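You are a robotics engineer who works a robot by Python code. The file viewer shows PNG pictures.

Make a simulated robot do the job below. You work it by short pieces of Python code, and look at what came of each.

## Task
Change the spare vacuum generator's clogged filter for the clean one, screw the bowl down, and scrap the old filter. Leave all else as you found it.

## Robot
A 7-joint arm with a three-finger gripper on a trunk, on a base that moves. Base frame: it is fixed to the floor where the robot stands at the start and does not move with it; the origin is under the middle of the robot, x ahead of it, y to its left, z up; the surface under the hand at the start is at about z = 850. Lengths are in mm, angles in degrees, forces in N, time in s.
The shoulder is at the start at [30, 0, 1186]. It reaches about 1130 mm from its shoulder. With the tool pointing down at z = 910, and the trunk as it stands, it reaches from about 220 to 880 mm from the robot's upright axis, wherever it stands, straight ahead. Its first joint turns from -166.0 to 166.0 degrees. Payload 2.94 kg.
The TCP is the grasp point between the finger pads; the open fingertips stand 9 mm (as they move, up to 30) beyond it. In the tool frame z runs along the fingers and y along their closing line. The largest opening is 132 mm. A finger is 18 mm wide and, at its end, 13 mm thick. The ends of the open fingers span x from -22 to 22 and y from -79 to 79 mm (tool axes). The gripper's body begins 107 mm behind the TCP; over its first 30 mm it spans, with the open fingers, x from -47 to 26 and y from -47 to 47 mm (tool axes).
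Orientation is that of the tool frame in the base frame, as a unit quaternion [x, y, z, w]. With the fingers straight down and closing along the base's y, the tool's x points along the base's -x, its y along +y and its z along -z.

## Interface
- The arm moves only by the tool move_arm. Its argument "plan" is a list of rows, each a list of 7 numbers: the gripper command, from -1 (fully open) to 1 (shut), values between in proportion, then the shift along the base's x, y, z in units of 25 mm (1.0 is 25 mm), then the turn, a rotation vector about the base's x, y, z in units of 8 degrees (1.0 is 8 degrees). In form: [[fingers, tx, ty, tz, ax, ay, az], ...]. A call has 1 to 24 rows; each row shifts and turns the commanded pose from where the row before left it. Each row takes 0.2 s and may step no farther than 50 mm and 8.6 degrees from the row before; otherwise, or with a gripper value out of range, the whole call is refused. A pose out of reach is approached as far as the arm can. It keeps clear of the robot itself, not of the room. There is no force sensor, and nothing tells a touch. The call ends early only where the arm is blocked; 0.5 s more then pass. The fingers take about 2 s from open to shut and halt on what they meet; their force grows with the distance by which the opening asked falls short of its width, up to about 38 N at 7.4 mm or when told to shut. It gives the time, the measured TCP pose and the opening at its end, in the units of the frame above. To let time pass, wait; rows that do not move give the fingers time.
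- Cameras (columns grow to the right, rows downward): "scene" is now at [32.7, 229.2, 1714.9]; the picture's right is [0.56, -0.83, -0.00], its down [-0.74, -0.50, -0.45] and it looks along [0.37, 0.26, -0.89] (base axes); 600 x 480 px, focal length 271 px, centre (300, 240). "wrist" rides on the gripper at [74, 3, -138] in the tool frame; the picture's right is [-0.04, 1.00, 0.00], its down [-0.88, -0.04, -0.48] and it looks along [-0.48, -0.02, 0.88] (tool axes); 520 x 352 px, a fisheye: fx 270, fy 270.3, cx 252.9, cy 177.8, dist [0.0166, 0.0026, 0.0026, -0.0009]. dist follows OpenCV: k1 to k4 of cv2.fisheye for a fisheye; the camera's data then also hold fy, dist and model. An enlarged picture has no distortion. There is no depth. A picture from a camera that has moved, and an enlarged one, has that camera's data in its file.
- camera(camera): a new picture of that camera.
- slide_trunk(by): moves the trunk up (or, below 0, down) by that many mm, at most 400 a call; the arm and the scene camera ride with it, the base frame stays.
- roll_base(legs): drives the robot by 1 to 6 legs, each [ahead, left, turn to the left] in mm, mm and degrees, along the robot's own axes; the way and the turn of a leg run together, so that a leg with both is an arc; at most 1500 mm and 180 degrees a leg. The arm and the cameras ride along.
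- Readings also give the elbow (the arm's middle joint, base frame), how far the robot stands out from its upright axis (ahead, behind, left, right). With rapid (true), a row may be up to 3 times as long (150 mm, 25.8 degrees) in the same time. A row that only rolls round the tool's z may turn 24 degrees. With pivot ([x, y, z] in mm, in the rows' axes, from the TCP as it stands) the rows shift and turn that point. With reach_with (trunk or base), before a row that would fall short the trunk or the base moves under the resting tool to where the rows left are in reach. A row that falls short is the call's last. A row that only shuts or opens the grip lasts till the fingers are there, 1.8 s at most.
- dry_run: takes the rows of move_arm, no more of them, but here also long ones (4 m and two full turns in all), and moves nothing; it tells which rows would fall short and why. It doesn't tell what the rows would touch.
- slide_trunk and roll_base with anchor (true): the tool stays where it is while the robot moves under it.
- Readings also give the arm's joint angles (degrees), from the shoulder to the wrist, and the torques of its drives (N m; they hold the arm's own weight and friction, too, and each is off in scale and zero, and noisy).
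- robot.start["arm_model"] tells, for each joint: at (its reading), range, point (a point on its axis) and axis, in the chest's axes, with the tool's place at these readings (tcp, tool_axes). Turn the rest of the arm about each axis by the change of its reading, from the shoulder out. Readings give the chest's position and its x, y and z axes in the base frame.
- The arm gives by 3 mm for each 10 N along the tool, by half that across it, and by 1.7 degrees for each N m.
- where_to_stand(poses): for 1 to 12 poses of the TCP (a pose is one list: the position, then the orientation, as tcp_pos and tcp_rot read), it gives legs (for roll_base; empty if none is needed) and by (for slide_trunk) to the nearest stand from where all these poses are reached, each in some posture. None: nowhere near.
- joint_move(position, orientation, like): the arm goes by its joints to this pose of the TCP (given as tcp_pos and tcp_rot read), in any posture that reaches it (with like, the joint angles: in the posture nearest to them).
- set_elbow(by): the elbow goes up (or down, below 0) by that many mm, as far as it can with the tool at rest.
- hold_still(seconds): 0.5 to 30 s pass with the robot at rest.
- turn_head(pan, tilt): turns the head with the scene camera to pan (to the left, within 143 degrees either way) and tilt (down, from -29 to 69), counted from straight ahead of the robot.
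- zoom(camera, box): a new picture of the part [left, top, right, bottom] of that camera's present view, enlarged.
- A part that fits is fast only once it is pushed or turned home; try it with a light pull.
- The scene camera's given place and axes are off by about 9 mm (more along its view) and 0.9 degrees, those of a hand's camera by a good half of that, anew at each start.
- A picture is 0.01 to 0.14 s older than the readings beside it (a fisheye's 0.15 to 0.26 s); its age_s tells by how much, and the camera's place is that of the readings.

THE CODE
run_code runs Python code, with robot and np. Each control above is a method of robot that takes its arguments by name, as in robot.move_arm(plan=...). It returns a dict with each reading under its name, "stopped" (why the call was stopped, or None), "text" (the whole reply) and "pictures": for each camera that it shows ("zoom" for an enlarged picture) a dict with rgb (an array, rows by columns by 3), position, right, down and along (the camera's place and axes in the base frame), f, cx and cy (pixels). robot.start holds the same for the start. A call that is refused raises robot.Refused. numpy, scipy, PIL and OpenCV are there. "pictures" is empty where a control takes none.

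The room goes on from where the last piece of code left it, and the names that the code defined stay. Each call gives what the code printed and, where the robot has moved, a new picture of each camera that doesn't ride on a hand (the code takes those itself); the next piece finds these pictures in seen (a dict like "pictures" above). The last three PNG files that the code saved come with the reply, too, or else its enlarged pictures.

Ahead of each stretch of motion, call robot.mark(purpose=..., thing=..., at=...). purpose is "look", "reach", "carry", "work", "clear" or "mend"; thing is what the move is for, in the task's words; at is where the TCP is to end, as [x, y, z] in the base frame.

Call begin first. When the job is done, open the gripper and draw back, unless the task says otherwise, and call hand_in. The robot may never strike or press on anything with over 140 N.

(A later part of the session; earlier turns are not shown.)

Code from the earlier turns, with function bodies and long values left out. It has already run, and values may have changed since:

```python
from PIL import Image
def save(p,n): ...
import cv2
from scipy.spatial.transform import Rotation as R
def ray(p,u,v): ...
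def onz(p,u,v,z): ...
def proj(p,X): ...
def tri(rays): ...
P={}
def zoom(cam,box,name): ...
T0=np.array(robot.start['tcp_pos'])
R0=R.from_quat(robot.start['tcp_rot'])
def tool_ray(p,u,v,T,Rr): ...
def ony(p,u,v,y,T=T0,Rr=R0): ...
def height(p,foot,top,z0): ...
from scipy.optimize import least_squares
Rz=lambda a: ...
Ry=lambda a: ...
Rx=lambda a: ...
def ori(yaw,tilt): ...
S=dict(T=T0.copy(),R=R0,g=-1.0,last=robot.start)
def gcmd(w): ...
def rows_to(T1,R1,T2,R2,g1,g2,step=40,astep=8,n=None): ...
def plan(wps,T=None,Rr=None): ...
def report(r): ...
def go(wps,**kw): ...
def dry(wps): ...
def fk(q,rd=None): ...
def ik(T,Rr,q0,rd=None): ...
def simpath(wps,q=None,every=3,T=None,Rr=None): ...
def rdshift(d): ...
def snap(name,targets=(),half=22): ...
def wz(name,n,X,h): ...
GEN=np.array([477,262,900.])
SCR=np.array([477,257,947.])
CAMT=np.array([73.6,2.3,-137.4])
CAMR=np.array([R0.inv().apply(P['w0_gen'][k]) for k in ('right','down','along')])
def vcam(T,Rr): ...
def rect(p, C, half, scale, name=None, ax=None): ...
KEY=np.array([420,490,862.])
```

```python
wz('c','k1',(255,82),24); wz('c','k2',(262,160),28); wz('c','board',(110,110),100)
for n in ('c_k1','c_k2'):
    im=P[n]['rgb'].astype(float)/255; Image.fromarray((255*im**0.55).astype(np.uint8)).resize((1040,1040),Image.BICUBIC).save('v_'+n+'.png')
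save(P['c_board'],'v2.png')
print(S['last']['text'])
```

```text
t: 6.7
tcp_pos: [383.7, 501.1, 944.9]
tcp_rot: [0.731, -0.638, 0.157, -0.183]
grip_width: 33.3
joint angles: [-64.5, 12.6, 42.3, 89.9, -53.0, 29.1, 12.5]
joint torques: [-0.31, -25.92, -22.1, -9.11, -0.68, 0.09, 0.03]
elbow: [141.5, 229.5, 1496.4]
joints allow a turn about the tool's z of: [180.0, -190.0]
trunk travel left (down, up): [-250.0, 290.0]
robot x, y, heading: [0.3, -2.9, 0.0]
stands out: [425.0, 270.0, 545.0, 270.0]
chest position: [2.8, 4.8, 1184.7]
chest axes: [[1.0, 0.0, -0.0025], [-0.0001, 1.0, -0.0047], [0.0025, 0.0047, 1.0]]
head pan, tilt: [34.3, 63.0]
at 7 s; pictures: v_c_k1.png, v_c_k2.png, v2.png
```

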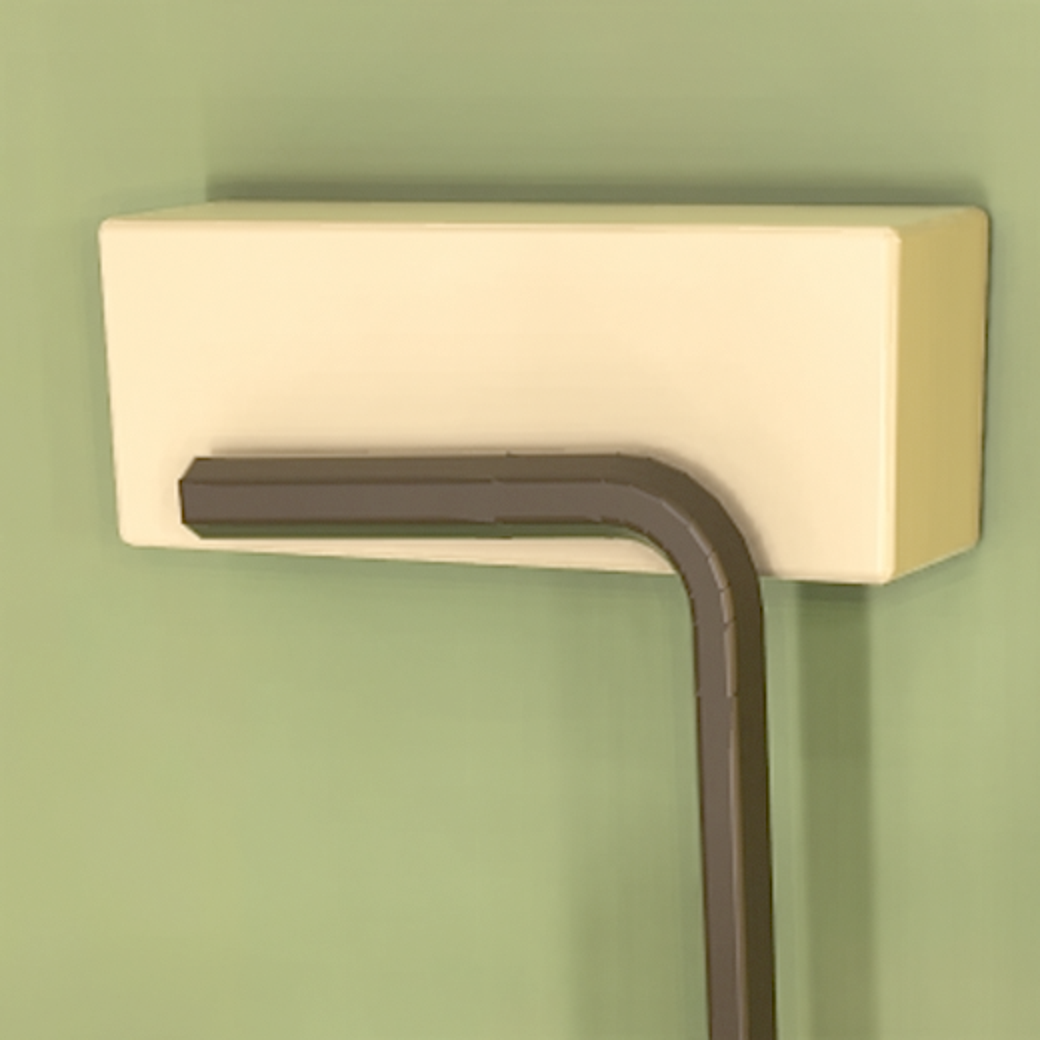

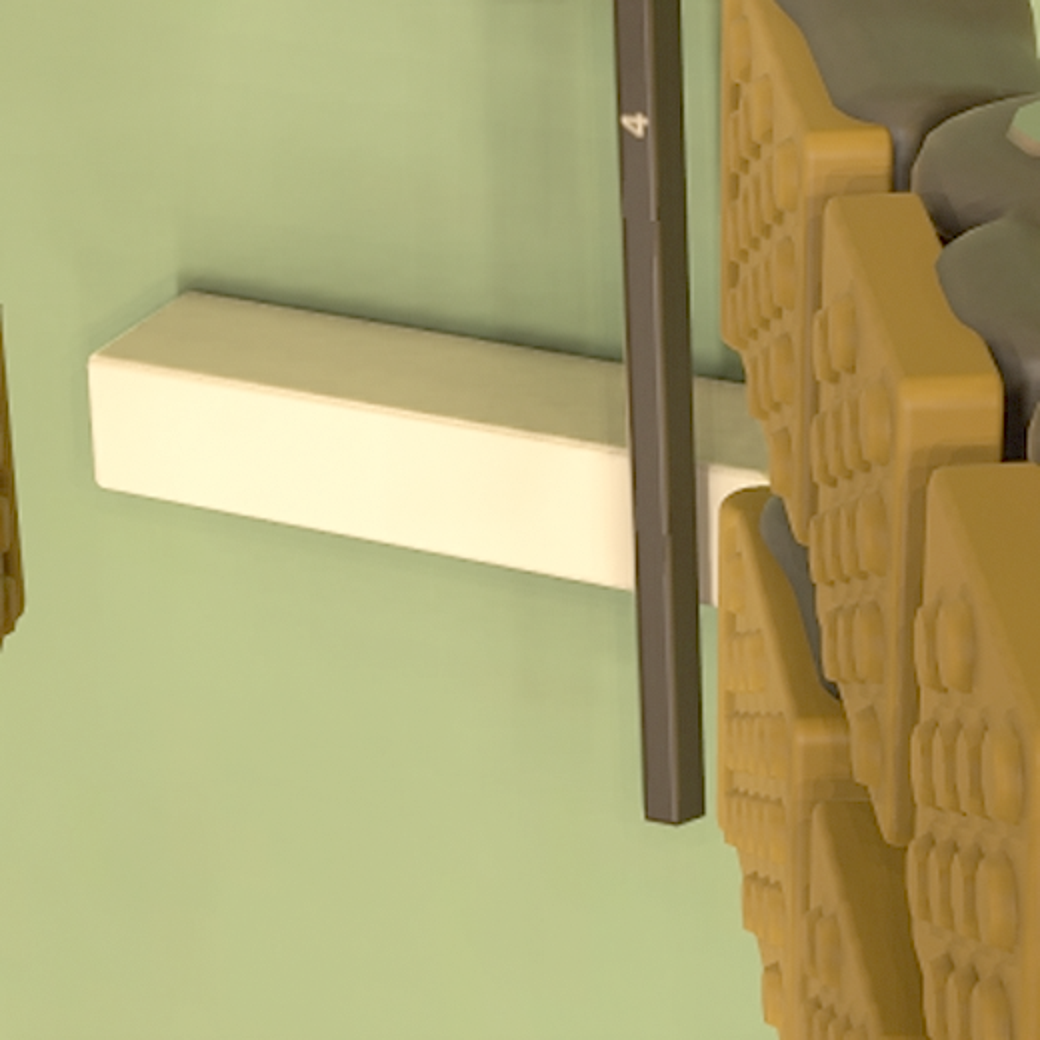

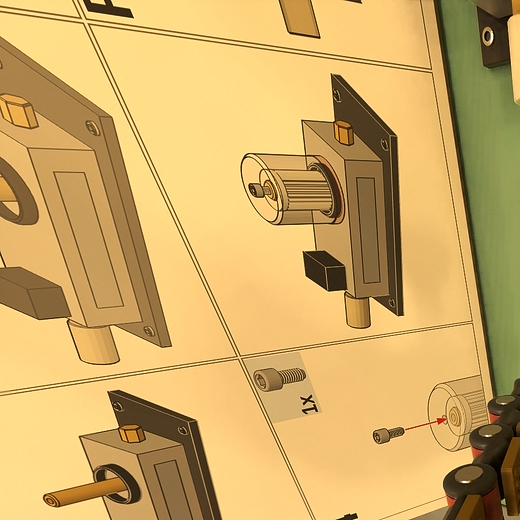

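```python
for n in ('w0_gen','w0_screw','w0_tray','w0_f1','w0_f2'): P[n]['T']=T0;P[n]['R']=R0
for n in ('w0_gen','a','b','c'):
    p=P[n]; print(n,p['R'].inv().apply(p['position']-p['T']),p['R'].inv().apply(p['along'])*100,p['R'].inv().apply(p['right'])*100)
# board plane from wrist data
Bc,_=tri([ray(P['w0_gen'],37,426),ray(P['a_gen'],35,213),ray(P['b_scr'],180,133)]); print('board corner',Bc,_)
eb=Rz(7.3).apply([0,1,0]); ub=Rz(7.3).apply([np.sin(np.radians(30.5)),0,np.cos(np.radians(30.5))])
CB=Bc+eb*170+ub*100
ims={n:rect(P[n],CB,190,3,ax=(-eb,-ub)) for n in ('w0_gen','a_board','b_board','b_board2','c_board','s0_board')}
row=lambda ns:np.hstack([cv2.resize(ims[n],(520,520)) for n in ns])
Image.fromarray(np.vstack([row(['w0_gen','a_board','b_board']),row(['b_board2','c_board','s0_board'])])).save('v0.png')
```

```text
w0_gen [  73.87    1.95 -137.65] [-47.62  -2.11  87.9 ] [-4.53 99.9  -0.06]
a [  73.35    2.53 -137.18] [-47.41  -1.89  88.02] [-4.22 99.9  -0.12]
b [  73.23    0.99 -139.12] [-47.46  -2.09  88.  ] [-4.27 99.9   0.08]
c [  74.7     2.49 -138.36] [-47.59  -2.    87.92] [-4.19 99.92 -0.  ]
board corner [553.6  229.77 847.94] [0.5587133213481553, 0.596091542315758, 0.49887275168261486]
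at 7 s; pictures: v0.png
```

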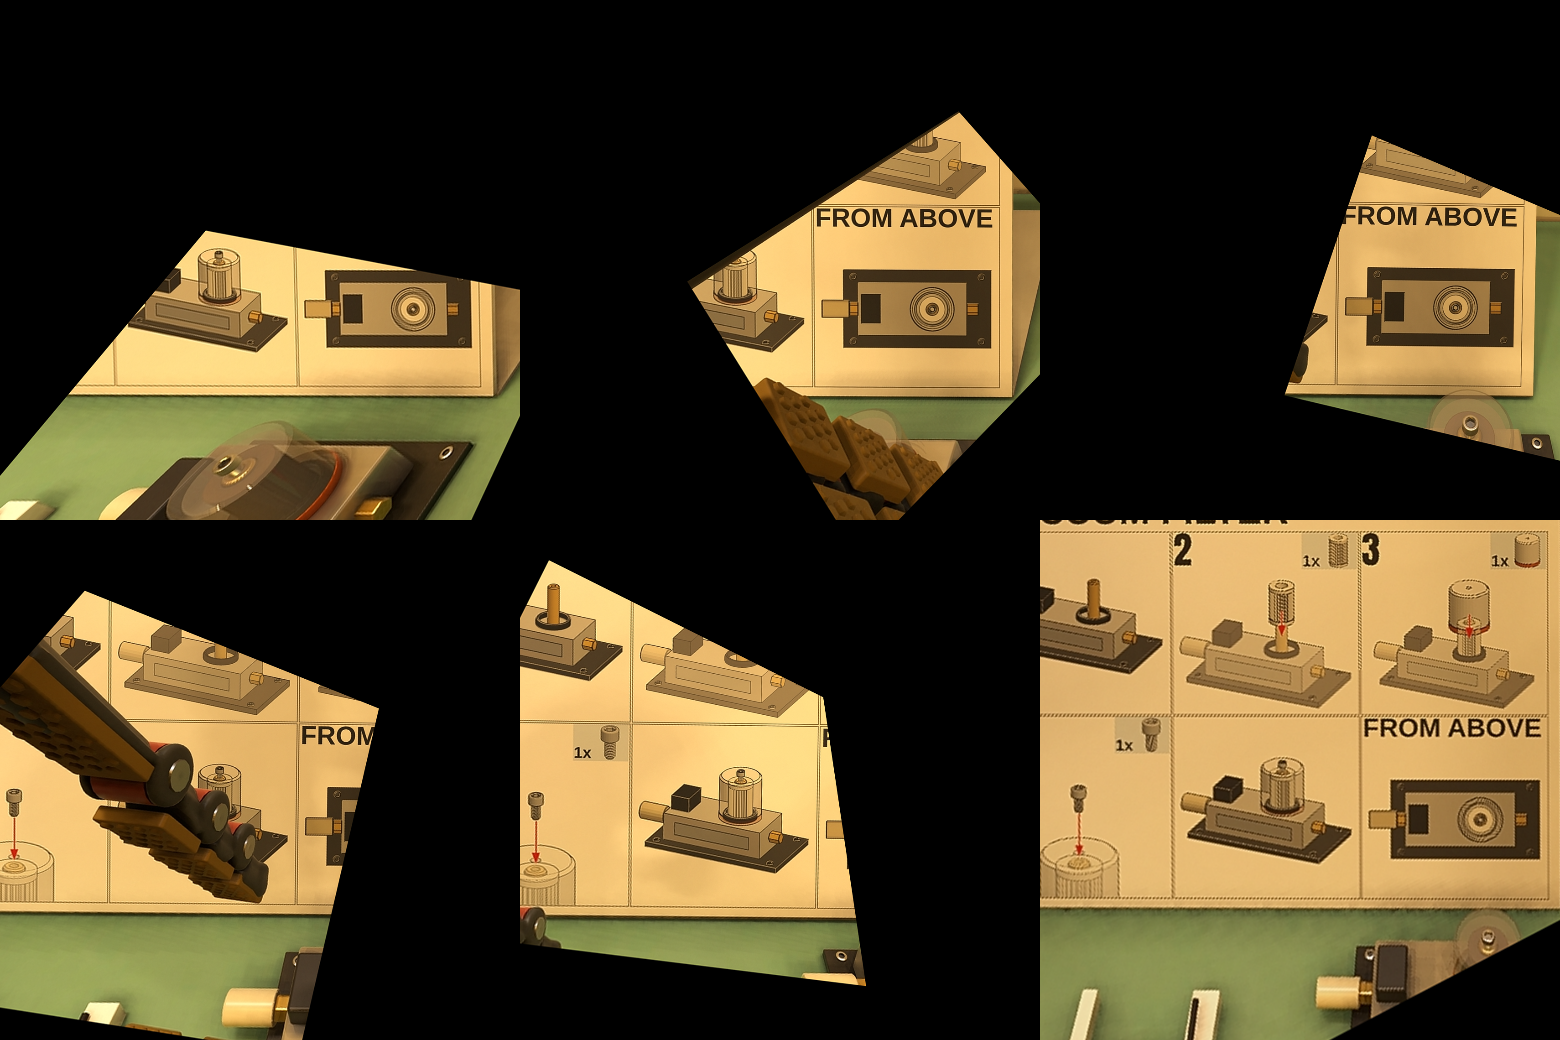

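```python
from scipy.sparse import lil_matrix
OBS=[]
def gray(im): 
    g=cv2.cvtColor(im,cv2.COLOR_RGB2GRAY).astype(np.float32); return cv2.GaussianBlur(g,(0,0),1.5)
REF=gray(rect(P['s0_board'],CB,240,3,ax=(-eb,-ub))); NB=REF.shape[0]
b2w=lambda u,v: CB+(u-(NB-1)/2)/3*(-eb)+(v-(NB-1)/2)/3*(-ub)
m=np.zeros(REF.shape,np.uint8); m[60:NB//2+300,:NB//2+490]=255
CORN=cv2.goodFeaturesToTrack(REF,130,0.02,42,mask=m,blockSize=15)[:,0].astype(int)
def match_board(n,thr=0.85):
    im=rect(P[n],CB,240,3,ax=(-eb,-ub)); G=gray(im); val=im.sum(2)>0; out=[]; h=27; sr=60
    for i,(u,v) in enumerate(CORN):
        if min(u,v)<h+sr or max(u,v)>=NB-h-sr: continue
        r=cv2.matchTemplate(G[v-h-sr:v+h+sr+1,u-h-sr:u+h+sr+1],REF[v-h:v+h+1,u-h:u+h+1],cv2.TM_CCOEFF_NORMED)
        _,mx,_,(x,y)=cv2.minMaxLoc(r)
        if mx<thr or min(x,y)<1 or max(x,y)>2*sr-1: continue
        dx=.5*(r[y,x-1]-r[y,x+1])/(r[y,x-1]-2*mx+r[y,x+1]); dy=.5*(r[y-1,x]-r[y+1,x])/(r[y-1,x]-2*mx+r[y+1,x])
        U,Vv=u+x-sr+dx,v+y-sr+dy
        if not val[int(Vv)-h:int(Vv)+h,int(U)-h:int(U)+h].all(): continue
        out.append((i,u,v,U,Vv))
    out=np.array(out)
    if len(out)<6: print(n,'few',len(out)); return
    H,inl=cv2.findHomography(out[:,1:3],out[:,3:5],cv2.RANSAC,1.5)
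    for (i,u,v,U,Vv),k in zip(out,inl[:,0]):
        if k: OBS.append((n,'B%d'%i,*proj(P[n],b2w(U,Vv))))
    print(n,len(out),inl.sum())
for n in ('w0_gen','a_board','b_board','b_board2','c_board'): match_board(n)
for i,(u,v) in enumerate(CORN):
    if any(o[1]=='B%d'%i for o in OBS): OBS.append(('s0_board','B%d'%i,*proj(P['s0_board'],b2w(u,v))))
OBS+=[('s0_gen','a',66,251),('s0_gen','b',141,99),('s0_gen','c',495,254),('s0_gen','d',427,415),('s0_gen','scr',374,165),
('w0_screw','a',302,98),('w0_gen','c',57,379),('w0_gen','d',82,275),('w0_screw','scr',263.5,303),('a_gen','c',105,174),
('b_scr','c',343.5,106),('b_scr2','scr',234,266),('b_gen','a',434,429),('b_gen','d',397,3),('c_board','b',487.5,37),
('s0_filt','filt',349,254),('a_filt','filt',223.5,283),
('s0_key','r1',435,182),('s0_key','r2',487,207),('s0_key','r3',411,338),('s0_key','r4',357,313),('s0_key','r5',212,85),('s0_key','r6',240,96),
('c_k1','r1',60,272),('c_k1','r2',49,112),('c_k1','r3',449,115),('c_k1','r4',443,291),('c_k2','r5',48,243),('c_k2','r6',44.5,178),
('b_key','r1',119,154),('b_key','r2',111,94),('b_key','r5',150,367),('b_key','r6',147,342),
('s0_key','four',242,231),('c_k2','four',317.5,62)]
def view_of(n): return n.split('_')[0]
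CAL=dict(w=np.zeros(6),s=np.zeros(6),v={})
def corr(p,d):
    M=np.array([p['right'],p['down'],p['along']]).T; q=dict(p)
    q['position']=p['position']+M@d[:3]; M2=M@R.from_rotvec(d[3:],degrees=True).as_matrix()
    q['right'],q['down'],q['along']=M2.T; return q
def cp(n,own=True):
    v=view_of(n); d=CAL['s' if v[0]=='s' else 'w']+(CAL['v'].get(v,0) if own else 0); return corr(P[n],d)
PT={}
def bundle(sp=0.5,sr=0.1,show=True,extra=None):
    cnt={}
    for o in OBS: cnt.setdefault(o[1],set()).add(view_of(o[0]))
    obs=[o for o in OBS if len(cnt[o[1]])>1]
    pts=sorted({o[1] for o in obs}); views=sorted({view_of(o[0]) for o in obs}); pics=sorted({o[0] for o in obs})
    X0=np.array([PT[k] if k in PT else tri([ray(P[o[0]],o[2],o[3]) for o in obs if o[1]==k])[0] for k in pts])
    isB=np.array([k[0]=='B' for k in pts]); nb=np.cross(eb,ub)
    by={n:(np.array([pts.index(o[1]) for o in obs if o[0]==n]),np.array([o[2:4] for o in obs if o[0]==n],float)) for n in pics}
    nv=len(views)
    def f(x):
        w,s,pl=x[:6],x[6:12],x[12:15]; dv=x[15:15+6*nv].reshape(-1,6); X=x[15+6*nv:].reshape(-1,3); res=[]
        for n in pics:
            v=view_of(n); q=corr(P[n],(s if v[0]=='s' else w)+dv[views.index(v)]); idx,uv=by[n]
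            d=X[idx]-q['position']; a=d@q['along']
            e=np.c_[q['cx']+q['f']*(d@q['right'])/a-uv[:,0],q['cy']+q['f']*(d@q['down'])/a-uv[:,1]]
            sig=np.maximum(0.6,q['f']/a*0.2)[:,None]
            res.append((e/sig).ravel())
        D=X[isB]-CB; res.append((D@nb-pl[0]-pl[1]*(D@eb)/100-pl[2]*(D@ub)/100)/0.1)
        res+= [w/np.array([3,3,3,.4,.4,.4]),s/np.array([8,8,10,.8,.8,.8]),(dv/np.array([sp]*3+[sr]*3)).ravel()]
        if extra: res.append(extra(dict(zip(pts,X)),w))
        return np.concatenate(res)
    x0=np.r_[CAL['w'],CAL['s'],0,0,0,np.zeros(6*nv),X0.ravel()]
    sol=least_squares(f,x0,loss='soft_l1',f_scale=2,max_nfev=40); x=sol.x
    CAL['w'],CAL['s']=x[:6],x[6:12]; CAL['v']=dict(zip(views,x[15:15+6*nv].reshape(-1,6))); PT.update(zip(pts,x[15+6*nv:].reshape(-1,3)))
    cov=np.linalg.inv(sol.jac.T@sol.jac); sd=np.sqrt(np.diag(cov))
    print('cost',sol.cost,len(sol.fun),'w',CAL['w'],'+-',sd[:6],'\ns',CAL['s'])
    for v in views: print('  ',v,CAL['v'][v])
    if show:
        for i,k in enumerate(pts):
            if k[0]!='B': print(k,PT[k],sd[15+6*nv+3*i:][:3])
bundle()
```

```text
w0_gen 16 16
a_board few 1
b_board 19 19
b_board2 26 23
c_board 39 32
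cost 4347.893118814271 460 w [-9.63 -0.73 -5.66  0.54  0.37  0.75] +- [3.25 2.38 4.52 0.28 0.25 0.39] 
s [-0.74 -1.37  5.68  0.03 -0.41  0.16]
   a [-0.23  0.65 -1.43 -0.08 -0.05 -2.31]
   b [-3.5  -1.2  -3.18 -0.04  1.6   0.17]
   c [ 2.44 -1.31  1.92 -0.04  0.06 -0.06]
   s0 [-0.1  -0.46  1.51 -0.   -0.01  0.  ]
   w0 [-2.46  2.11  0.17  0.35 -0.65  0.36]
a [437.7  342.33 855.2 ] [3.75 3.36 5.12]
b [533.03 347.99 812.7 ] [43.14 12.19 55.67]
c [518.85 219.72 855.6 ] [4.03 3.15 5.25]
d [451.87 211.7  856.62] [3.58 2.89 5.2 ]
filt [654.34 102.43 942.96] [29.39  6.57 34.11]
four [369.75 456.51 977.01] [24.46 25.4  63.12]
r1 [457.5  461.38 869.43] [4.22 4.06 5.11]
r2 [461.24 445.15 865.42] [4.18 3.96 5.12]
r3 [453.85 460.67 757.98] [34.91 18.8  91.99]
r4 [410.38 457.2  866.85] [ 6.44  4.96 13.94]
r5 [445.56 531.78 876.16] [4.51 4.55 5.32]
r6 [446.96 522.87 875.85] [4.48 4.46 5.3 ]
scr [480.67 265.49 936.28] [3.74 3.09 4.84]
at 7 s; pictures: none, as the robot has not moved
```

```python
for n in ('a','a_board','a_gen','a_filt','b','b_scr','b_board','c','c_k1','c_board','s0_gen','s0_board'): print(n,P[n]['position'],P[n]['along']*100,P[n]['right']*100,P[n]['f'],P[n].get('fy'),P[n]['cx'],P[n]['cy'],P[n]['rgb'].shape)
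def resid(th=2):
    for o in OBS:
        if o[1] in PT:
            e=proj(cp(o[0]),PT[o[1]])-o[2:4]
            if np.linalg.norm(e)>th: print(o[0],o[1],e)
resid(4)
```

```text
a [ 378.8  110.4 1207.4] [ 45.2   26.57 -85.15] [-77.18  59.49 -22.42] 270.0 270.3 252.9 177.8 (352, 520, 3)
a_board [ 378.8  110.4 1207.4] [ 45.2   26.57 -85.15] [-77.18  59.49 -22.42] 977.7 None 209.7 10.0 (520, 520, 3)
a_gen [ 378.8  110.4 1207.4] [ 45.2   26.57 -85.15] [-77.18  59.49 -22.42] 1026.3 None -7.1 216.2 (520, 520, 3)
a_filt [ 378.8  110.4 1207.4] [ 45.2   26.57 -85.15] [-77.18  59.49 -22.42] 1939.8 None 1044.4 336.2 (520, 520, 3)
b [ 356.4  273.5 1144.2] [ 37.78  47.49 -79.48] [-91.27   4.71 -40.58] 270.0 270.3 252.9 177.8 (352, 520, 3)
b_scr [ 356.4  273.5 1144.2] [ 37.78  47.49 -79.48] [-91.27   4.71 -40.58] 1626.2 None 530.6 1274.3 (520, 520, 3)
b_board [ 356.4  273.5 1144.2] [ 37.78  47.49 -79.48] [-91.27   4.71 -40.58] 748.1 None 587.4 602.8 (520, 520, 3)
c [ 327.6  417.5 1065.7] [ 36.    53.3  -76.57] [-88.07  -7.69 -46.75] 270.0 270.3 252.9 177.8 (352, 520, 3)
c_k1 [ 327.6  417.5 1065.7] [ 36.    53.3  -76.57] [-88.07  -7.69 -46.75] 1939.8 None 243.7 983.6 (520, 520, 3)
c_board [ 327.6  417.5 1065.7] [ 36.    53.3  -76.57] [-88.07  -7.69 -46.75] 390.5 None 582.6 429.0 (520, 520, 3)
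s0_gen [  32.7  229.2 1714.9] [ 37.23  25.61 -89.21] [ 56.38 -82.59  -0.17] 2706.2 None -350.0 150.0 (480, 600, 3)
s0_board [  32.7  229.2 1714.9] [ 37.23  25.61 -89.21] [ 56.38 -82.59  -0.17] 962.2 None 86.7 462.2 (480, 600, 3)
w0_gen B33 [-4.48  0.51]
w0_gen B47 [-5.56  1.28]
w0_gen B50 [-7.34  1.97]
w0_gen B59 [-11.09   4.12]
w0_gen B62 [-10.41   3.35]
w0_gen B76 [-6.71  1.56]
w0_gen B79 [-10.85   3.85]
w0_gen B90 [ 2.89 -3.21]
w0_gen B111 [ 18.54 -11.31]
b_board B80 [ 5.29 -0.52]
b_board B93 [ 4.69 -0.64]
b_board2 B114 [-5.1  -0.09]
b_board2 B116 [-6.93 -1.26]
s0_board B80 [ 4.49 -0.22]
s0_board B84 [4.36 0.87]
s0_board B93 [ 3.9  -1.05]
s0_board B114 [4.41 0.24]
s0_board B116 [ 4.95 -0.45]
s0_gen b [26.37 -0.2 ]
w0_screw a [ 0.3  -4.42]
b_scr c [-9.46 -2.97]
b_scr2 scr [9.89 0.77]
b_gen a [-4.66 -3.41]
c_board b [ 4.64 13.32]
s0_filt filt [-0.47 20.17]
s0_key r3 [ 1.71 21.67]
c_k1 r1 [ -2.51 -25.94]
c_k1 r2 [  2.02 -25.76]
c_k1 r3 [-1.03 27.63]
c_k1 r4 [  3.17 -19.47]
c_k2 r6 [-3.78 -1.86]
b_key r5 [2.98 8.84]
b_key r6 [1.79 8.62]
s0_key four [38.39 -0.4 ]
c_k2 four [10.77 33.05]
at 7 s; pictures: none, as the robot has not moved
```

```python
def match_board(n,thr=0.8,sr=30,off=(-48,25),p=None):
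    p=p or P[n]
    im=rect(p,CB,240,3,ax=(-eb,-ub)); G=gray(im); val=im.sum(2)>0; out=[]; h=27
    for i,(u0,v0) in enumerate(CORN):
        u,v=u0+off[0],v0+off[1]
        if min(u,v)<h+sr or max(u,v)>=NB-h-sr or min(u0,v0)<h: continue
        r=cv2.matchTemplate(G[v-h-sr:v+h+sr+1,u-h-sr:u+h+sr+1],REF[v0-h:v0+h+1,u0-h:u0+h+1],cv2.TM_CCOEFF_NORMED)
        _,mx,_,(x,y)=cv2.minMaxLoc(r)
        if mx<thr or min(x,y)<1 or max(x,y)>2*sr-1: continue
        dx=.5*(r[y,x-1]-r[y,x+1])/(r[y,x-1]-2*mx+r[y,x+1]); dy=.5*(r[y-1,x]-r[y+1,x])/(r[y-1,x]-2*mx+r[y+1,x])
        U,Vv=u+x-sr+dx,v+y-sr+dy
        if not val[int(Vv)-h:int(Vv)+h,int(U)-h:int(U)+h].all(): continue
        out.append((i,u0,v0,U,Vv))
    out=np.array(out)
    if len(out)<6: print(n,'few',len(out)); return
    H,inl=cv2.findHomography(out[:,1:3],out[:,3:5],cv2.RANSAC,1.2)
    for (i,u,v,U,Vv),k in zip(out,inl[:,0]):
        if k:
            OBS.append((n,'B%d'%i,*proj(p,b2w(U,Vv)))); PT.setdefault('B%d'%i,b2w(U,Vv))
            if not any(o[0]=='s0_board' and o[1]=='B%d'%i for o in OBS): OBS.append(('s0_board','B%d'%i,*proj(P['s0_board'],b2w(u,v))))
    print(n,len(out),inl.sum(),np.median(out[:,3:5]-out[:,1:3],0))
OBS=[o for o in OBS if o[1][0]!='B']; PT={}; CAL=dict(w=np.zeros(6),s=np.zeros(6),v={})
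for n in ('w0_gen','a_board','b_board','b_board2','c_board'): match_board(n,sr=40)
for o in OBS:
    if o[1] in('r1','r2','r3','r4','r5','r6','four') and o[0][0]=='c': PT[o[1]]=onz(P[o[0]],o[2],o[3],860)
PT['b']=onz(P['c_board'],487.5,37,850); PT['filt']=onz(P['a_filt'],223.5,283,885)
import time; t=time.time(); bundle(); print(time.time()-t); resid(3)
```

```text
w0_gen 20 20 [-54.14  20.69]
a_board 26 26 [-60.71  20.61]
b_board 19 19 [-52.65  16.86]
b_board2 28 26 [-51.99  11.59]
c_board 38 33 [-47.73  17.12]
cost 34.67701085523872 534 w [-1.72  5.5  -0.05  0.47  0.5  -0.23] +- [1.47 1.38 2.79 0.13 0.11 0.22] 
s [ 2.18 -1.72 14.75  0.13 -1.21 -0.19]
   a [-0.24  0.08 -0.16 -0.06 -0.    0.07]
   b [ 0.76  0.8   0.37  0.07  0.05 -0.05]
   c [-0.32 -0.72 -0.08 -0.06 -0.04 -0.04]
   s0 [ 0.01 -0.01  0.03  0.   -0.02 -0.  ]
   w0 [-0.12 -0.   -0.11  0.07  0.03  0.  ]
a [434.83 353.39 853.58] [1.68 1.8  3.06]
b [500.76 362.17 853.62] [1.84 1.94 3.06]
c [517.5  231.96 852.92] [1.74 1.71 3.1 ]
d [451.59 223.61 852.88] [1.56 1.51 3.11]
filt [699.27 111.06 886.34] [3.17 2.13 3.98]
four [410.22 510.18 863.64] [2.28 2.44 4.16]
r1 [457.29 473.77 861.18] [1.96 2.16 3.04]
r2 [460.52 456.67 858.88] [1.92 2.11 3.02]
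r3 [408.74 449.49 864.04] [2.06 2.   3.89]
r4 [406.22 466.58 865.27] [2.55 2.26 5.31]
r5 [447.59 547.6  861.19] [2.13 2.42 3.02]
r6 [448.75 538.09 861.35] [2.11 2.39 3.02]
scr [478.02 277.22 934.48] [1.65 1.67 2.94]
12.027822256088257
at 7 s; pictures: none, as the robot has not moved
```

```python
def toolcam(n):
    # the camera in the tool frame: mean mount + calibration
    p=dict(P[n]); p['position']=MT.copy(); p['right'],p['down'],p['along']=MR.as_matrix().T; return corr(p,CAL['w'])
def mount(names):
    global MT,MR
    MT=np.mean([P[n]['R'].inv().apply(P[n]['position']-P[n]['T']) for n in names],0)
    MR=R.concatenate([P[n]['R'].inv()*R.from_matrix(np.array([P[n]['right'],P[n]['down'],P[n]['along']]).T) for n in names]).mean()
    print(MT,MR.as_matrix().T)
mount(['w0_gen','a','b','c'])
def grid(im,C,half,scale,ax,step=5,col=(0,255,255),labels=True):
    im=im.copy(); n=im.shape[0]; c1,c2=np.array(C)@ax[0],np.array(C)@ax[1]
    for k in np.arange(np.ceil((c1-half)/step)*step,c1+half,step):
        u=int(round((k-c1)*scale+(n-1)/2)); im[:,min(u,n-1)]=0.6*im[:,min(u,n-1)]+0.4*np.array(col); cv2.putText(im,'%g'%(k*ax[0].sum()),(u+2,12),0,0.4,(255,255,255),1)
    for k in np.arange(np.ceil((c2-half)/step)*step,c2+half,step):
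        u=int(round((k-c2)*scale+(n-1)/2)); im[min(u,n-1)]=0.6*im[min(u,n-1)]+0.4*np.array(col); cv2.putText(im,'%g'%(k*ax[1].sum()),(2,u-2),0,0.4,(255,255,255),1)
    return im
ax=(np.array([1.,0,0]),np.array([0,0,-1.]))
a=grid(rect(toolcam('w0_f2'),[0,66.1,-20],45,8,ax=ax),[0,66.1,-20],45,8,ax,10)
b=grid(rect(toolcam('w0_f1'),[0,-66.1,-20],45,8,ax=ax),[0,-66.1,-20],45,8,ax,10)
Image.fromarray(np.hstack([a,b])).save('v0.png')
```

```text
[  73.79    1.99 -138.08] [[-0.04  1.   -0.  ]
 [-0.88 -0.04 -0.48]
 [-0.48 -0.02  0.88]]
at 7 s; pictures: v0.png
```

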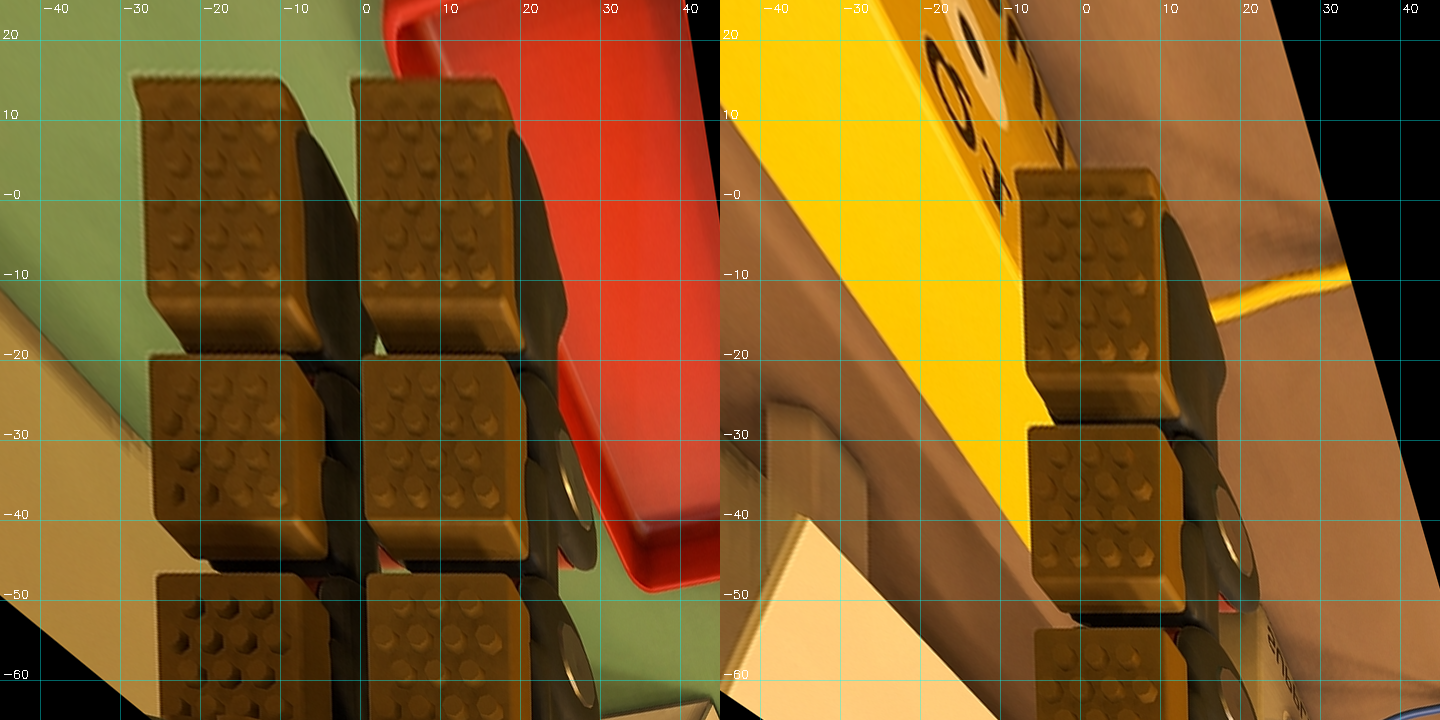

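```python
FC=[]
for n,y,x,z,axis,val in [('w0_f2',66.1,-0.7,10,0,4),('w0_f2',66.1,-27.4,10,0,-22),('w0_f2',66.1,0.6,-35,0,4),('w0_f2',66.1,-26.3,-35,0,-22),
   ('w0_f2',66.1,7,15.4,2,9),('w0_f2',66.1,-19,15.6,2,9),('w0_f1',-66.1,-7.3,0,0,-9),('w0_f1',-66.1,-6.0,-45,0,-9),('w0_f1',-66.1,0,3.8,2,9),('w0_f1',-66.1,-4,3.8,2,9)]:
    FC.append((n,y,proj(toolcam(n),[x,y,z]),axis,val))
SYM=[(('w0_f2',66.1,proj(toolcam('w0_f2'),[9,66.1,-46.6])),('w0_f1',-66.1,proj(toolcam('w0_f1'),[2,-66.1,-53.4]))),
     (('w0_f2',66.1,proj(toolcam('w0_f2'),[9,66.1,-19.2])),('w0_f1',-66.1,proj(toolcam('w0_f1'),[2,-66.1,-28.2])))]
def tc(n,w):
    p=dict(P[n]); p['position']=MT.copy(); p['right'],p['down'],p['along']=MR.as_matrix().T; return corr(p,w)
def hit(n,y,uv,w):
    o,d=ray(tc(n,w),*uv); return o+d*(y-o[1])/d[1]
def fing_extra(X,w):
    return np.array([(hit(n,y,uv,w)[ax_]-val)/0.7 for n,y,uv,ax_,val in FC]+[(hit(*a,w)[2]-hit(*b,w)[2])/0.7 for a,b in SYM])
bundle(extra=fing_extra); print(fing_extra(None,CAL['w'])*0.7); print(toolcam('c')['position'])
```

```text
cost 39.02094244060076 546 w [ 0.83  5.07 -0.89  0.56  0.5  -0.42] +- [0.27 0.39 0.34 0.11 0.08 0.1 ] 
s [ 0.57 -0.61 17.83  0.04 -1.11 -0.37]
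   a [-0.44  0.16 -0.02 -0.08 -0.04  0.08]
   b [ 0.61  1.3   0.51  0.06  0.08 -0.04]
   c [-0.2  -0.64 -0.33 -0.05 -0.04 -0.04]
   s0 [ 0.   -0.    0.03  0.   -0.01 -0.01]
   w0 [-0.23 -0.17 -0.05  0.06 -0.03 -0.03]
a [431.94 352.2  855.  ] [0.55 0.73 0.86]
b [497.66 361.14 854.7 ] [0.74 0.78 1.03]
c [514.52 231.68 854.48] [0.66 0.65 0.83]
d [448.98 223.26 854.49] [0.62 0.61 0.86]
filt [695.77 111.86 887.9 ] [2.44 0.82 2.61]
four [407.35 508.22 864.09] [1.4  1.49 3.1 ]
r1 [454.1  472.02 862.03] [0.65 0.93 1.04]
r2 [457.36 455.03 859.77] [0.63 0.88 0.99]
r3 [405.99 447.84 864.68] [1.2 0.9 2.7]
r4 [403.41 464.82 865.92] [1.91 1.34 4.59]
r5 [444.27 545.34 861.9 ] [0.67 1.09 1.03]
r6 [445.44 535.9  862.09] [0.67 1.07 1.03]
scr [475.16 276.85 935.48] [0.51 0.61 0.66]
[-0.91 -0.46  0.34  0.62  0.09  0.14 -0.59  0.6  -0.12 -0.08 -0.24  0.01]
[  69.72    2.64 -141.27]
at 7 s; pictures: none, as the robot has not moved
```

```python
wz('c','fing',(255,175),62)
ax=(np.array([0,1.,0]),np.array([0,0,-1.]))
a=grid(rect(toolcam('c_fing'),[22,5,0],40,9,ax=ax),[22,5,0],40,9,ax,5)
b=grid(rect(toolcam('c_fing'),[9,-5,0],40,9,ax=ax),[9,-5,0],40,9,ax,5)
Image.fromarray(np.hstack([a,b])).save('v0.png')
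AX=(np.array([0,-1.,0]),np.array([-1.,0,0]))
C=[425,500,866.]
Image.fromarray(grid(rect(cp('c_key'),C,65,8),C,65,8,AX,10)).save('v1.png')
k1,k2=cp('c_k1'),cp('c_k2')
pts=dict(tipS=onz(k1,90,251,866),midS=onz(k1,248,250.5,866),long1=onz(k1,358,348,866),long2=onz(k2,320,110,866),endL=onz(k2,331,411,866))
print(pts)
d=pts['endL']-pts['long1']; print('yaw',np.degrees(np.arctan2(-d[0],d[1]))); d=pts['tipS']-pts['midS']; print(np.degrees(np.arctan2(d[1],d[0])))
print('flat width',np.linalg.norm(onz(k1,349,348,866)-onz(k1,367,348,866)))
```

```text
{'tipS': array([447.46, 468.25, 866.  ]), 'midS': array([427.03, 464.72, 866.  ]), 'long1': array([412.43, 472.57, 866.  ]), 'long2': array([405.38, 513.26, 866.  ]), 'endL': array([398.33, 553.72, 866.  ])}
yaw 9.85504389702651
9.796790869919896
flat width 2.194549637919038
at 7 s; pictures: c_fing.png, v0.png, v1.png
```

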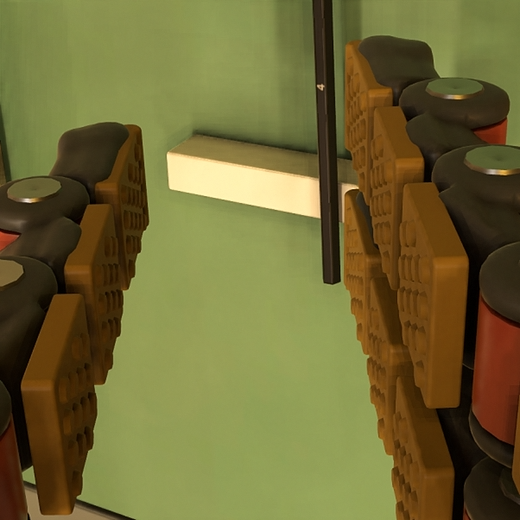

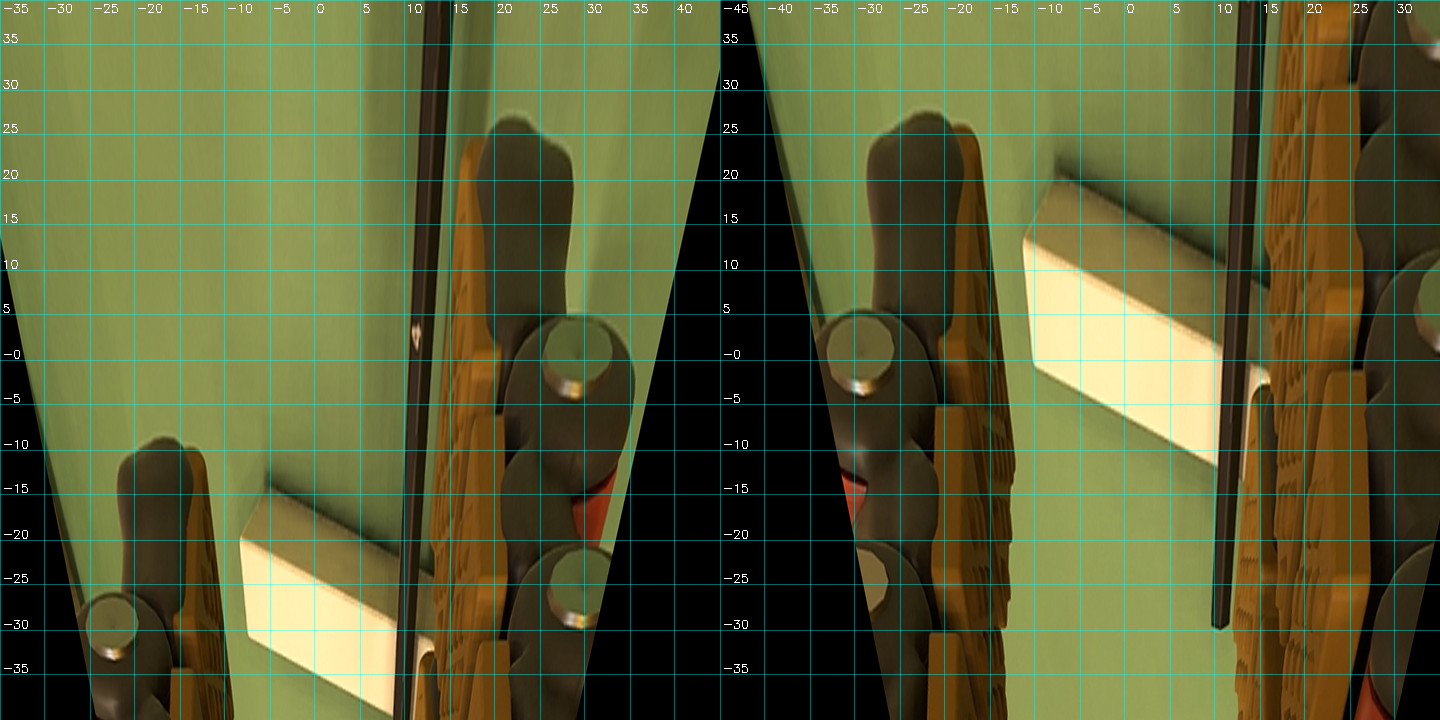

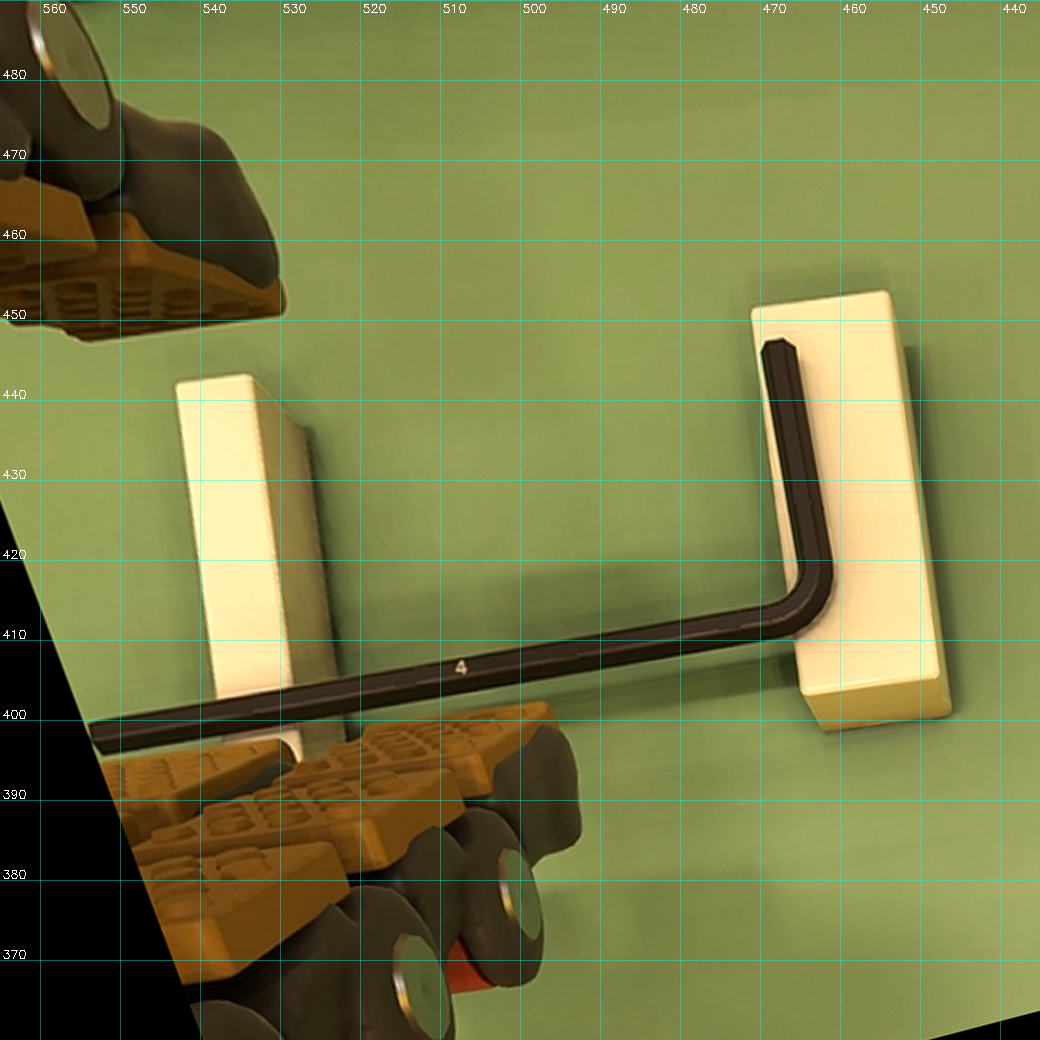

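```python
def onx(p,u,v,x):
    o,d=ray(p,u,v); return o+d*(x-o[0])/d[0]
for x in (22,23):
  for n,w,uv in [('w0_f2',132.2,(208,148)),('a_gen',69.6,(312,44)),('b_fing',39.8,(465,116)),('c_fing',33.3,(453,87))]:
    print(x,n,w/2,onx(toolcam(n),*uv,x))
print(onx(toolcam('w0_f1'),278,146,9),onx(toolcam('w0_f1'),278,146,10))
```

```text
22 w0_f2 66.1 [ 22.    77.99 -21.24]
22 a_gen 34.8 [22.   46.86 -1.75]
22 b_fing 19.9 [22.   32.21  0.76]
22 c_fing 16.65 [22.   29.04  0.65]
23 w0_f2 66.1 [ 23.    76.41 -23.76]
23 a_gen 34.8 [23.   45.94 -4.67]
23 b_fing 19.9 [23.   31.59 -2.22]
23 c_fing 16.65 [23.   28.48 -2.32]
[  9.   -78.04 -20.41] [ 10.   -76.71 -22.4 ]
at 7 s; pictures: none, as the robot has not moved
```

```python
def camR(p): return R.from_matrix(np.array([p['right'],p['down'],p['along']]).T)
def est(n,own=True):
    c=cp(n,own); t=toolcam(n); Rr=camR(c)*camR(t).inv(); return c['position']-Rr.apply(t['position']),Rr
def setoff(n):
    T,Rr=est(n); S['off']=T-S['T']; S['roff']=Rr*S['R'].inv(); print('est',T,'off',S['off'],'roff',S['roff'].as_rotvec(degrees=True))
def W(T,Rr=None,**k):
    d=dict(T=np.array(T,float)-S['off'],**k)
    if Rr is not None: d['R']=S['roff'].inv()*Rr
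    return d
setoff('c')
KYAW=9.83; KC=np.array([414.2,462.5,864.]); RG=ori(KYAW,30)
GP=KC+Rz(KYAW).apply([0,37,0]); TG=GP-RG.apply([0,0,21.5]); print(TG)
go([W(TG-RG.apply([0,0,24]),RG,g=gcmd(17),n=4)])
snap('d',[('key',GP+[0,-12,0],55),('k1',KC+[15,0,0],32)])
save(P['d_key'],'v0.png');save(P['d_k1'],'v1.png')
```

```text
est [383.47 499.65 945.11] off [-1.53  2.65  0.11] roff [ 0.27  0.06 -0.06]
[397.29 497.12 882.62]
t 8.7 stopped None tcp [385.3 495.5 904.9] err [-1.7   3.08  1.61] rerr [ 0.18  0.12 -0.17] grip 16.6
   q [-64.7, 12.8, 49.6, 86.4, -64.1, 27.1, 22.4] tau [-0.43, -24.76, -22.47, -8.57, -0.44, 0.41, 0.08]
at 9 s; pictures: scene, d_k1.png, v0.png, v1.png
```

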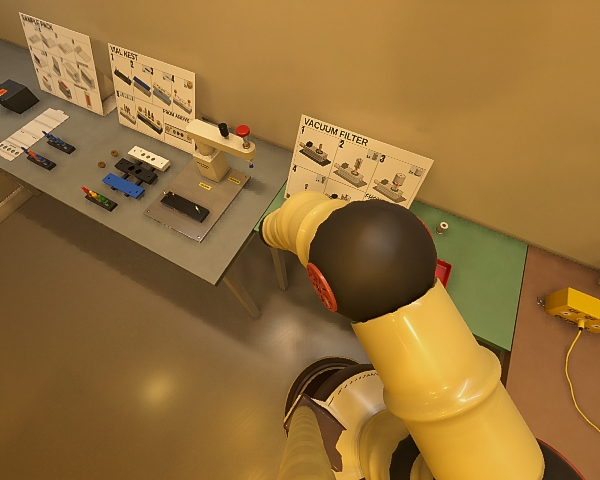

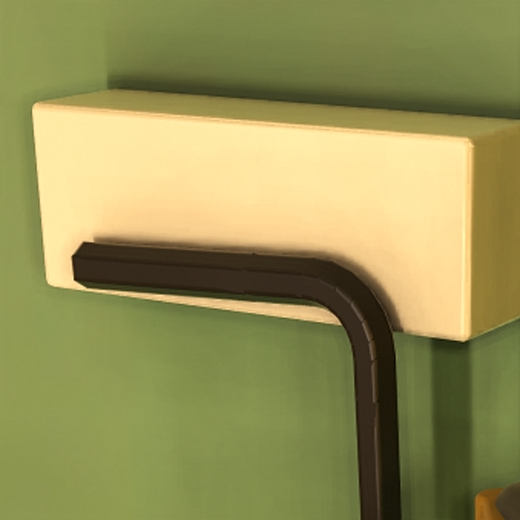

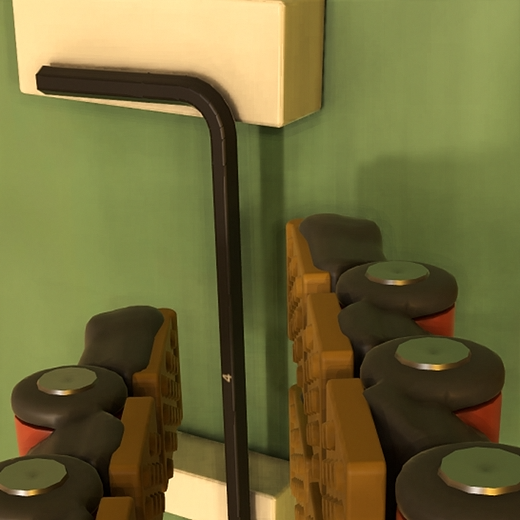

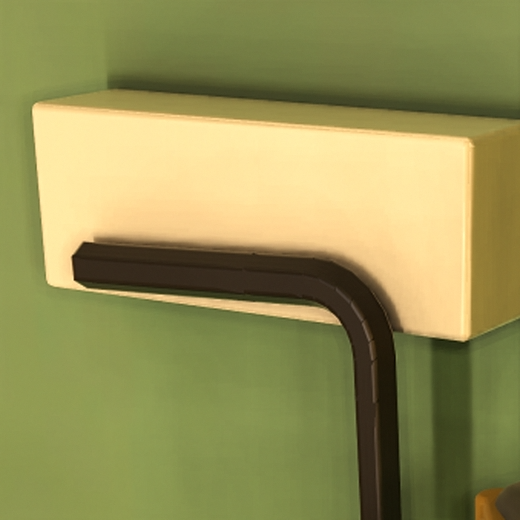

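```python
wz('d','board',(105,130),100); match_board('d_board',sr=40)
OBS+=[('d_k1','r2',32,104),('d_k1','r3',471,141),('d_k1','r4',467,341),('d_k1','r1',47,286),('d_key','four',227,377),('d_k1','kt1',71.5,255),('d_k1','kt2',73.5,281),('c_k1','kt1',89.5,240),('c_k1','kt2',91,261.5),('d_k1','foot',106,89),('c_k1','foot',104,100)]
PT['kt1']=PT['kt2']=np.array([447.,468,866]); PT['foot']=np.array([455.,454,848])
bundle(extra=fing_extra); setoff('d')
T,Rr=est('d'); print('GP in tool',Rr.inv().apply(GP-T))
```

```text
d_board 32 28 [-48.07  10.38]
cost 47.93168308265968 630 w [ 0.8   4.84 -0.9   0.48  0.5  -0.41] +- [0.25 0.38 0.34 0.1  0.08 0.1 ] 
s [ 0.59  0.13 17.69  0.11 -1.12 -0.36]
   a [-0.38  0.22 -0.   -0.08 -0.05  0.08]
   b [ 0.56  1.76  0.48  0.11  0.04 -0.04]
   c [-0.34 -0.15 -0.4  -0.02 -0.08 -0.03]
   d [ 0.16 -0.63  0.06 -0.1   0.07 -0.  ]
   s0 [ 0.    0.    0.03  0.   -0.01 -0.01]
   w0 [-0.24 -0.21 -0.09  0.09 -0.   -0.02]
a [432.1  352.56 855.13] [0.5  0.6  0.76]
b [497.9  361.49 854.77] [0.69 0.65 0.95]
c [514.68 232.01 854.6 ] [0.63 0.58 0.75]
d [449.13 223.58 854.55] [0.59 0.53 0.78]
filt [695.74 112.18 888.27] [2.36 0.77 2.53]
foot [456.36 454.93 850.03] [1.52 0.81 2.25]
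four [406.67 507.9  866.29] [0.73 0.91 1.4 ]
kt1 [447.63 467.36 866.49] [1.36 0.87 1.97]
kt2 [446.86 469.58 867.13] [1.34 0.88 1.95]
r1 [454.39 472.68 861.89] [0.57 0.73 0.86]
r2 [457.5  455.42 860.28] [0.57 0.7  0.86]
r3 [406.89 448.58 862.91] [1.01 0.74 2.16]
r4 [405.36 466.34 861.55] [1.12 0.91 2.45]
r5 [444.42 545.7  862.28] [0.59 0.9  0.93]
r6 [445.61 536.29 862.44] [0.59 0.89 0.93]
scr [475.25 277.13 935.63] [0.47 0.53 0.59]
est [385.75 493.74 903.48] off [-1.25  1.32  0.19] roff [ 0.29  0.12 -0.15]
GP in tool [-1.38  0.04 45.54]
at 9 s; pictures: d_board.png
```

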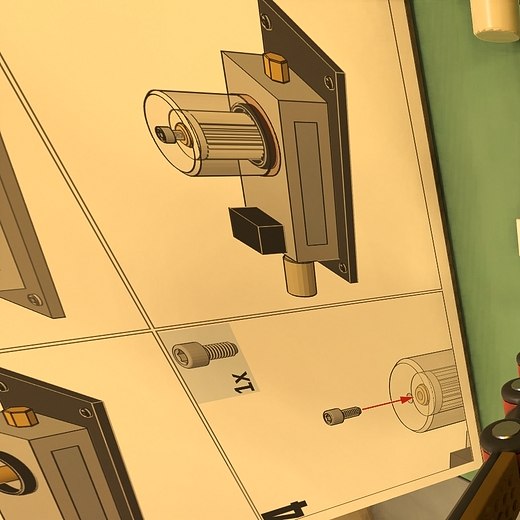

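```python
go([W(TG+[0,-0.5,0.3],RG,n=3),dict(g=1,n=1)])
snap('e',[('key',GP+[0,-12,0],55),('k1',KC+[15,0,0],36)])
save(P['e_key'],'v0.png');save(P['e'],'v1.png')
```

```text
t 10.7 stopped None tcp [396.4 496.8 883.5] err [-2.14  1.49  0.77] rerr [ 0.2   0.19 -0.27] grip 4.3
   q [-63.7, 15.2, 50.8, 83.7, -65.9, 26.3, 23.5] tau [-0.54, -27.26, -21.27, -8.33, -0.5, 0.49, 0.14]
at 11 s; pictures: scene, e_k1.png, v0.png, v1.png
```

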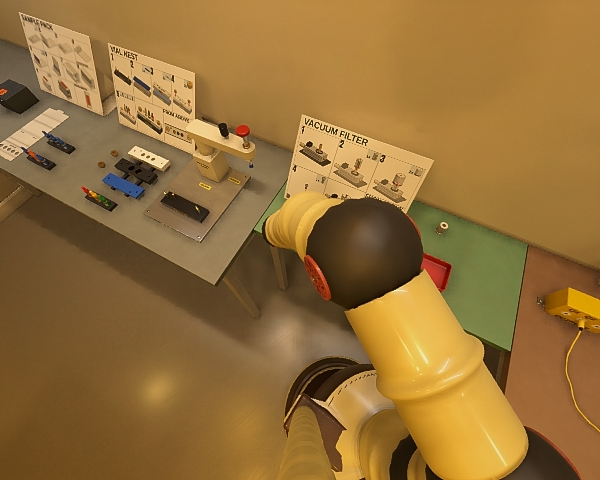

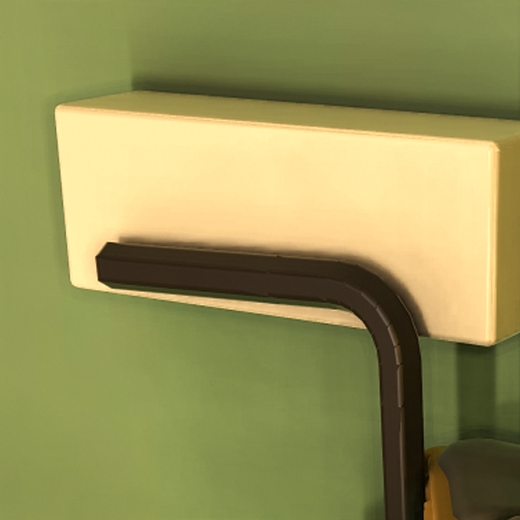

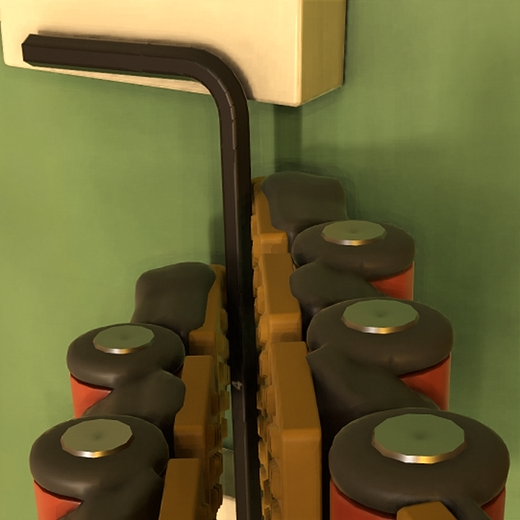

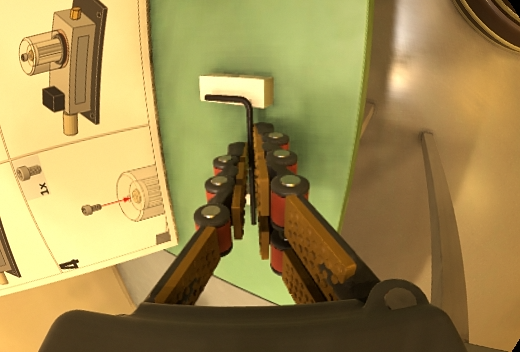

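```python
wz('e','board',(105,130),100); match_board('e_board',sr=40)
OBS+=[('e_k1','r2',55,106),('e_k1','r3',497,143),('e_k1','r4',493,345),('e_k1','r1',70,286),('e_k1','foot',132,91)]
bundle(extra=fing_extra,show=False); setoff('e'); S['key_grasp']=(S['T'].copy(),S['R'])
SCR=PT['scr'].copy(); print(SCR)
a=rect(cp('b_scr2'),SCR,7,50); b=rect(cp('w0_screw'),SCR,7,50)
def hexpts(C,r,a0): return np.array([np.array(C)+r*np.array([np.cos(np.radians(a0+60*i)),np.sin(np.radians(a0+60*i)),0]) for i in range(6)])
Image.fromarray(np.hstack([grid(a,SCR,7,50,AX,2),b])).save('v0.png')
```

```text
e_board 31 25 [-49.95  16.17]
cost 54.862564244492106 696 w [ 0.76  4.88 -0.87  0.47  0.52 -0.44] +- [0.25 0.37 0.34 0.1  0.08 0.1 ] 
s [ 0.24  0.17 16.99  0.1  -1.13 -0.39]
   a [-0.35  0.2   0.03 -0.06 -0.05  0.08]
   b [ 0.73  1.92  0.66  0.13  0.05 -0.03]
   c [-0.13 -0.   -0.17 -0.04 -0.05 -0.01]
   d [ 0.5  -0.51  0.33 -0.12  0.09  0.01]
   e [-0.77 -0.17 -0.68 -0.   -0.05 -0.06]
   s0 [ 0.    0.    0.03  0.   -0.01 -0.01]
   w0 [-0.35 -0.18 -0.08  0.08 -0.02 -0.02]
est [396.9  497.33 883.3 ] off [-1.64  2.02  0.58] roff [ 0.31  0.08 -0.31]
[475.29 277.34 935.14]
at 11 s; pictures: e_board.png, v0.png
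```

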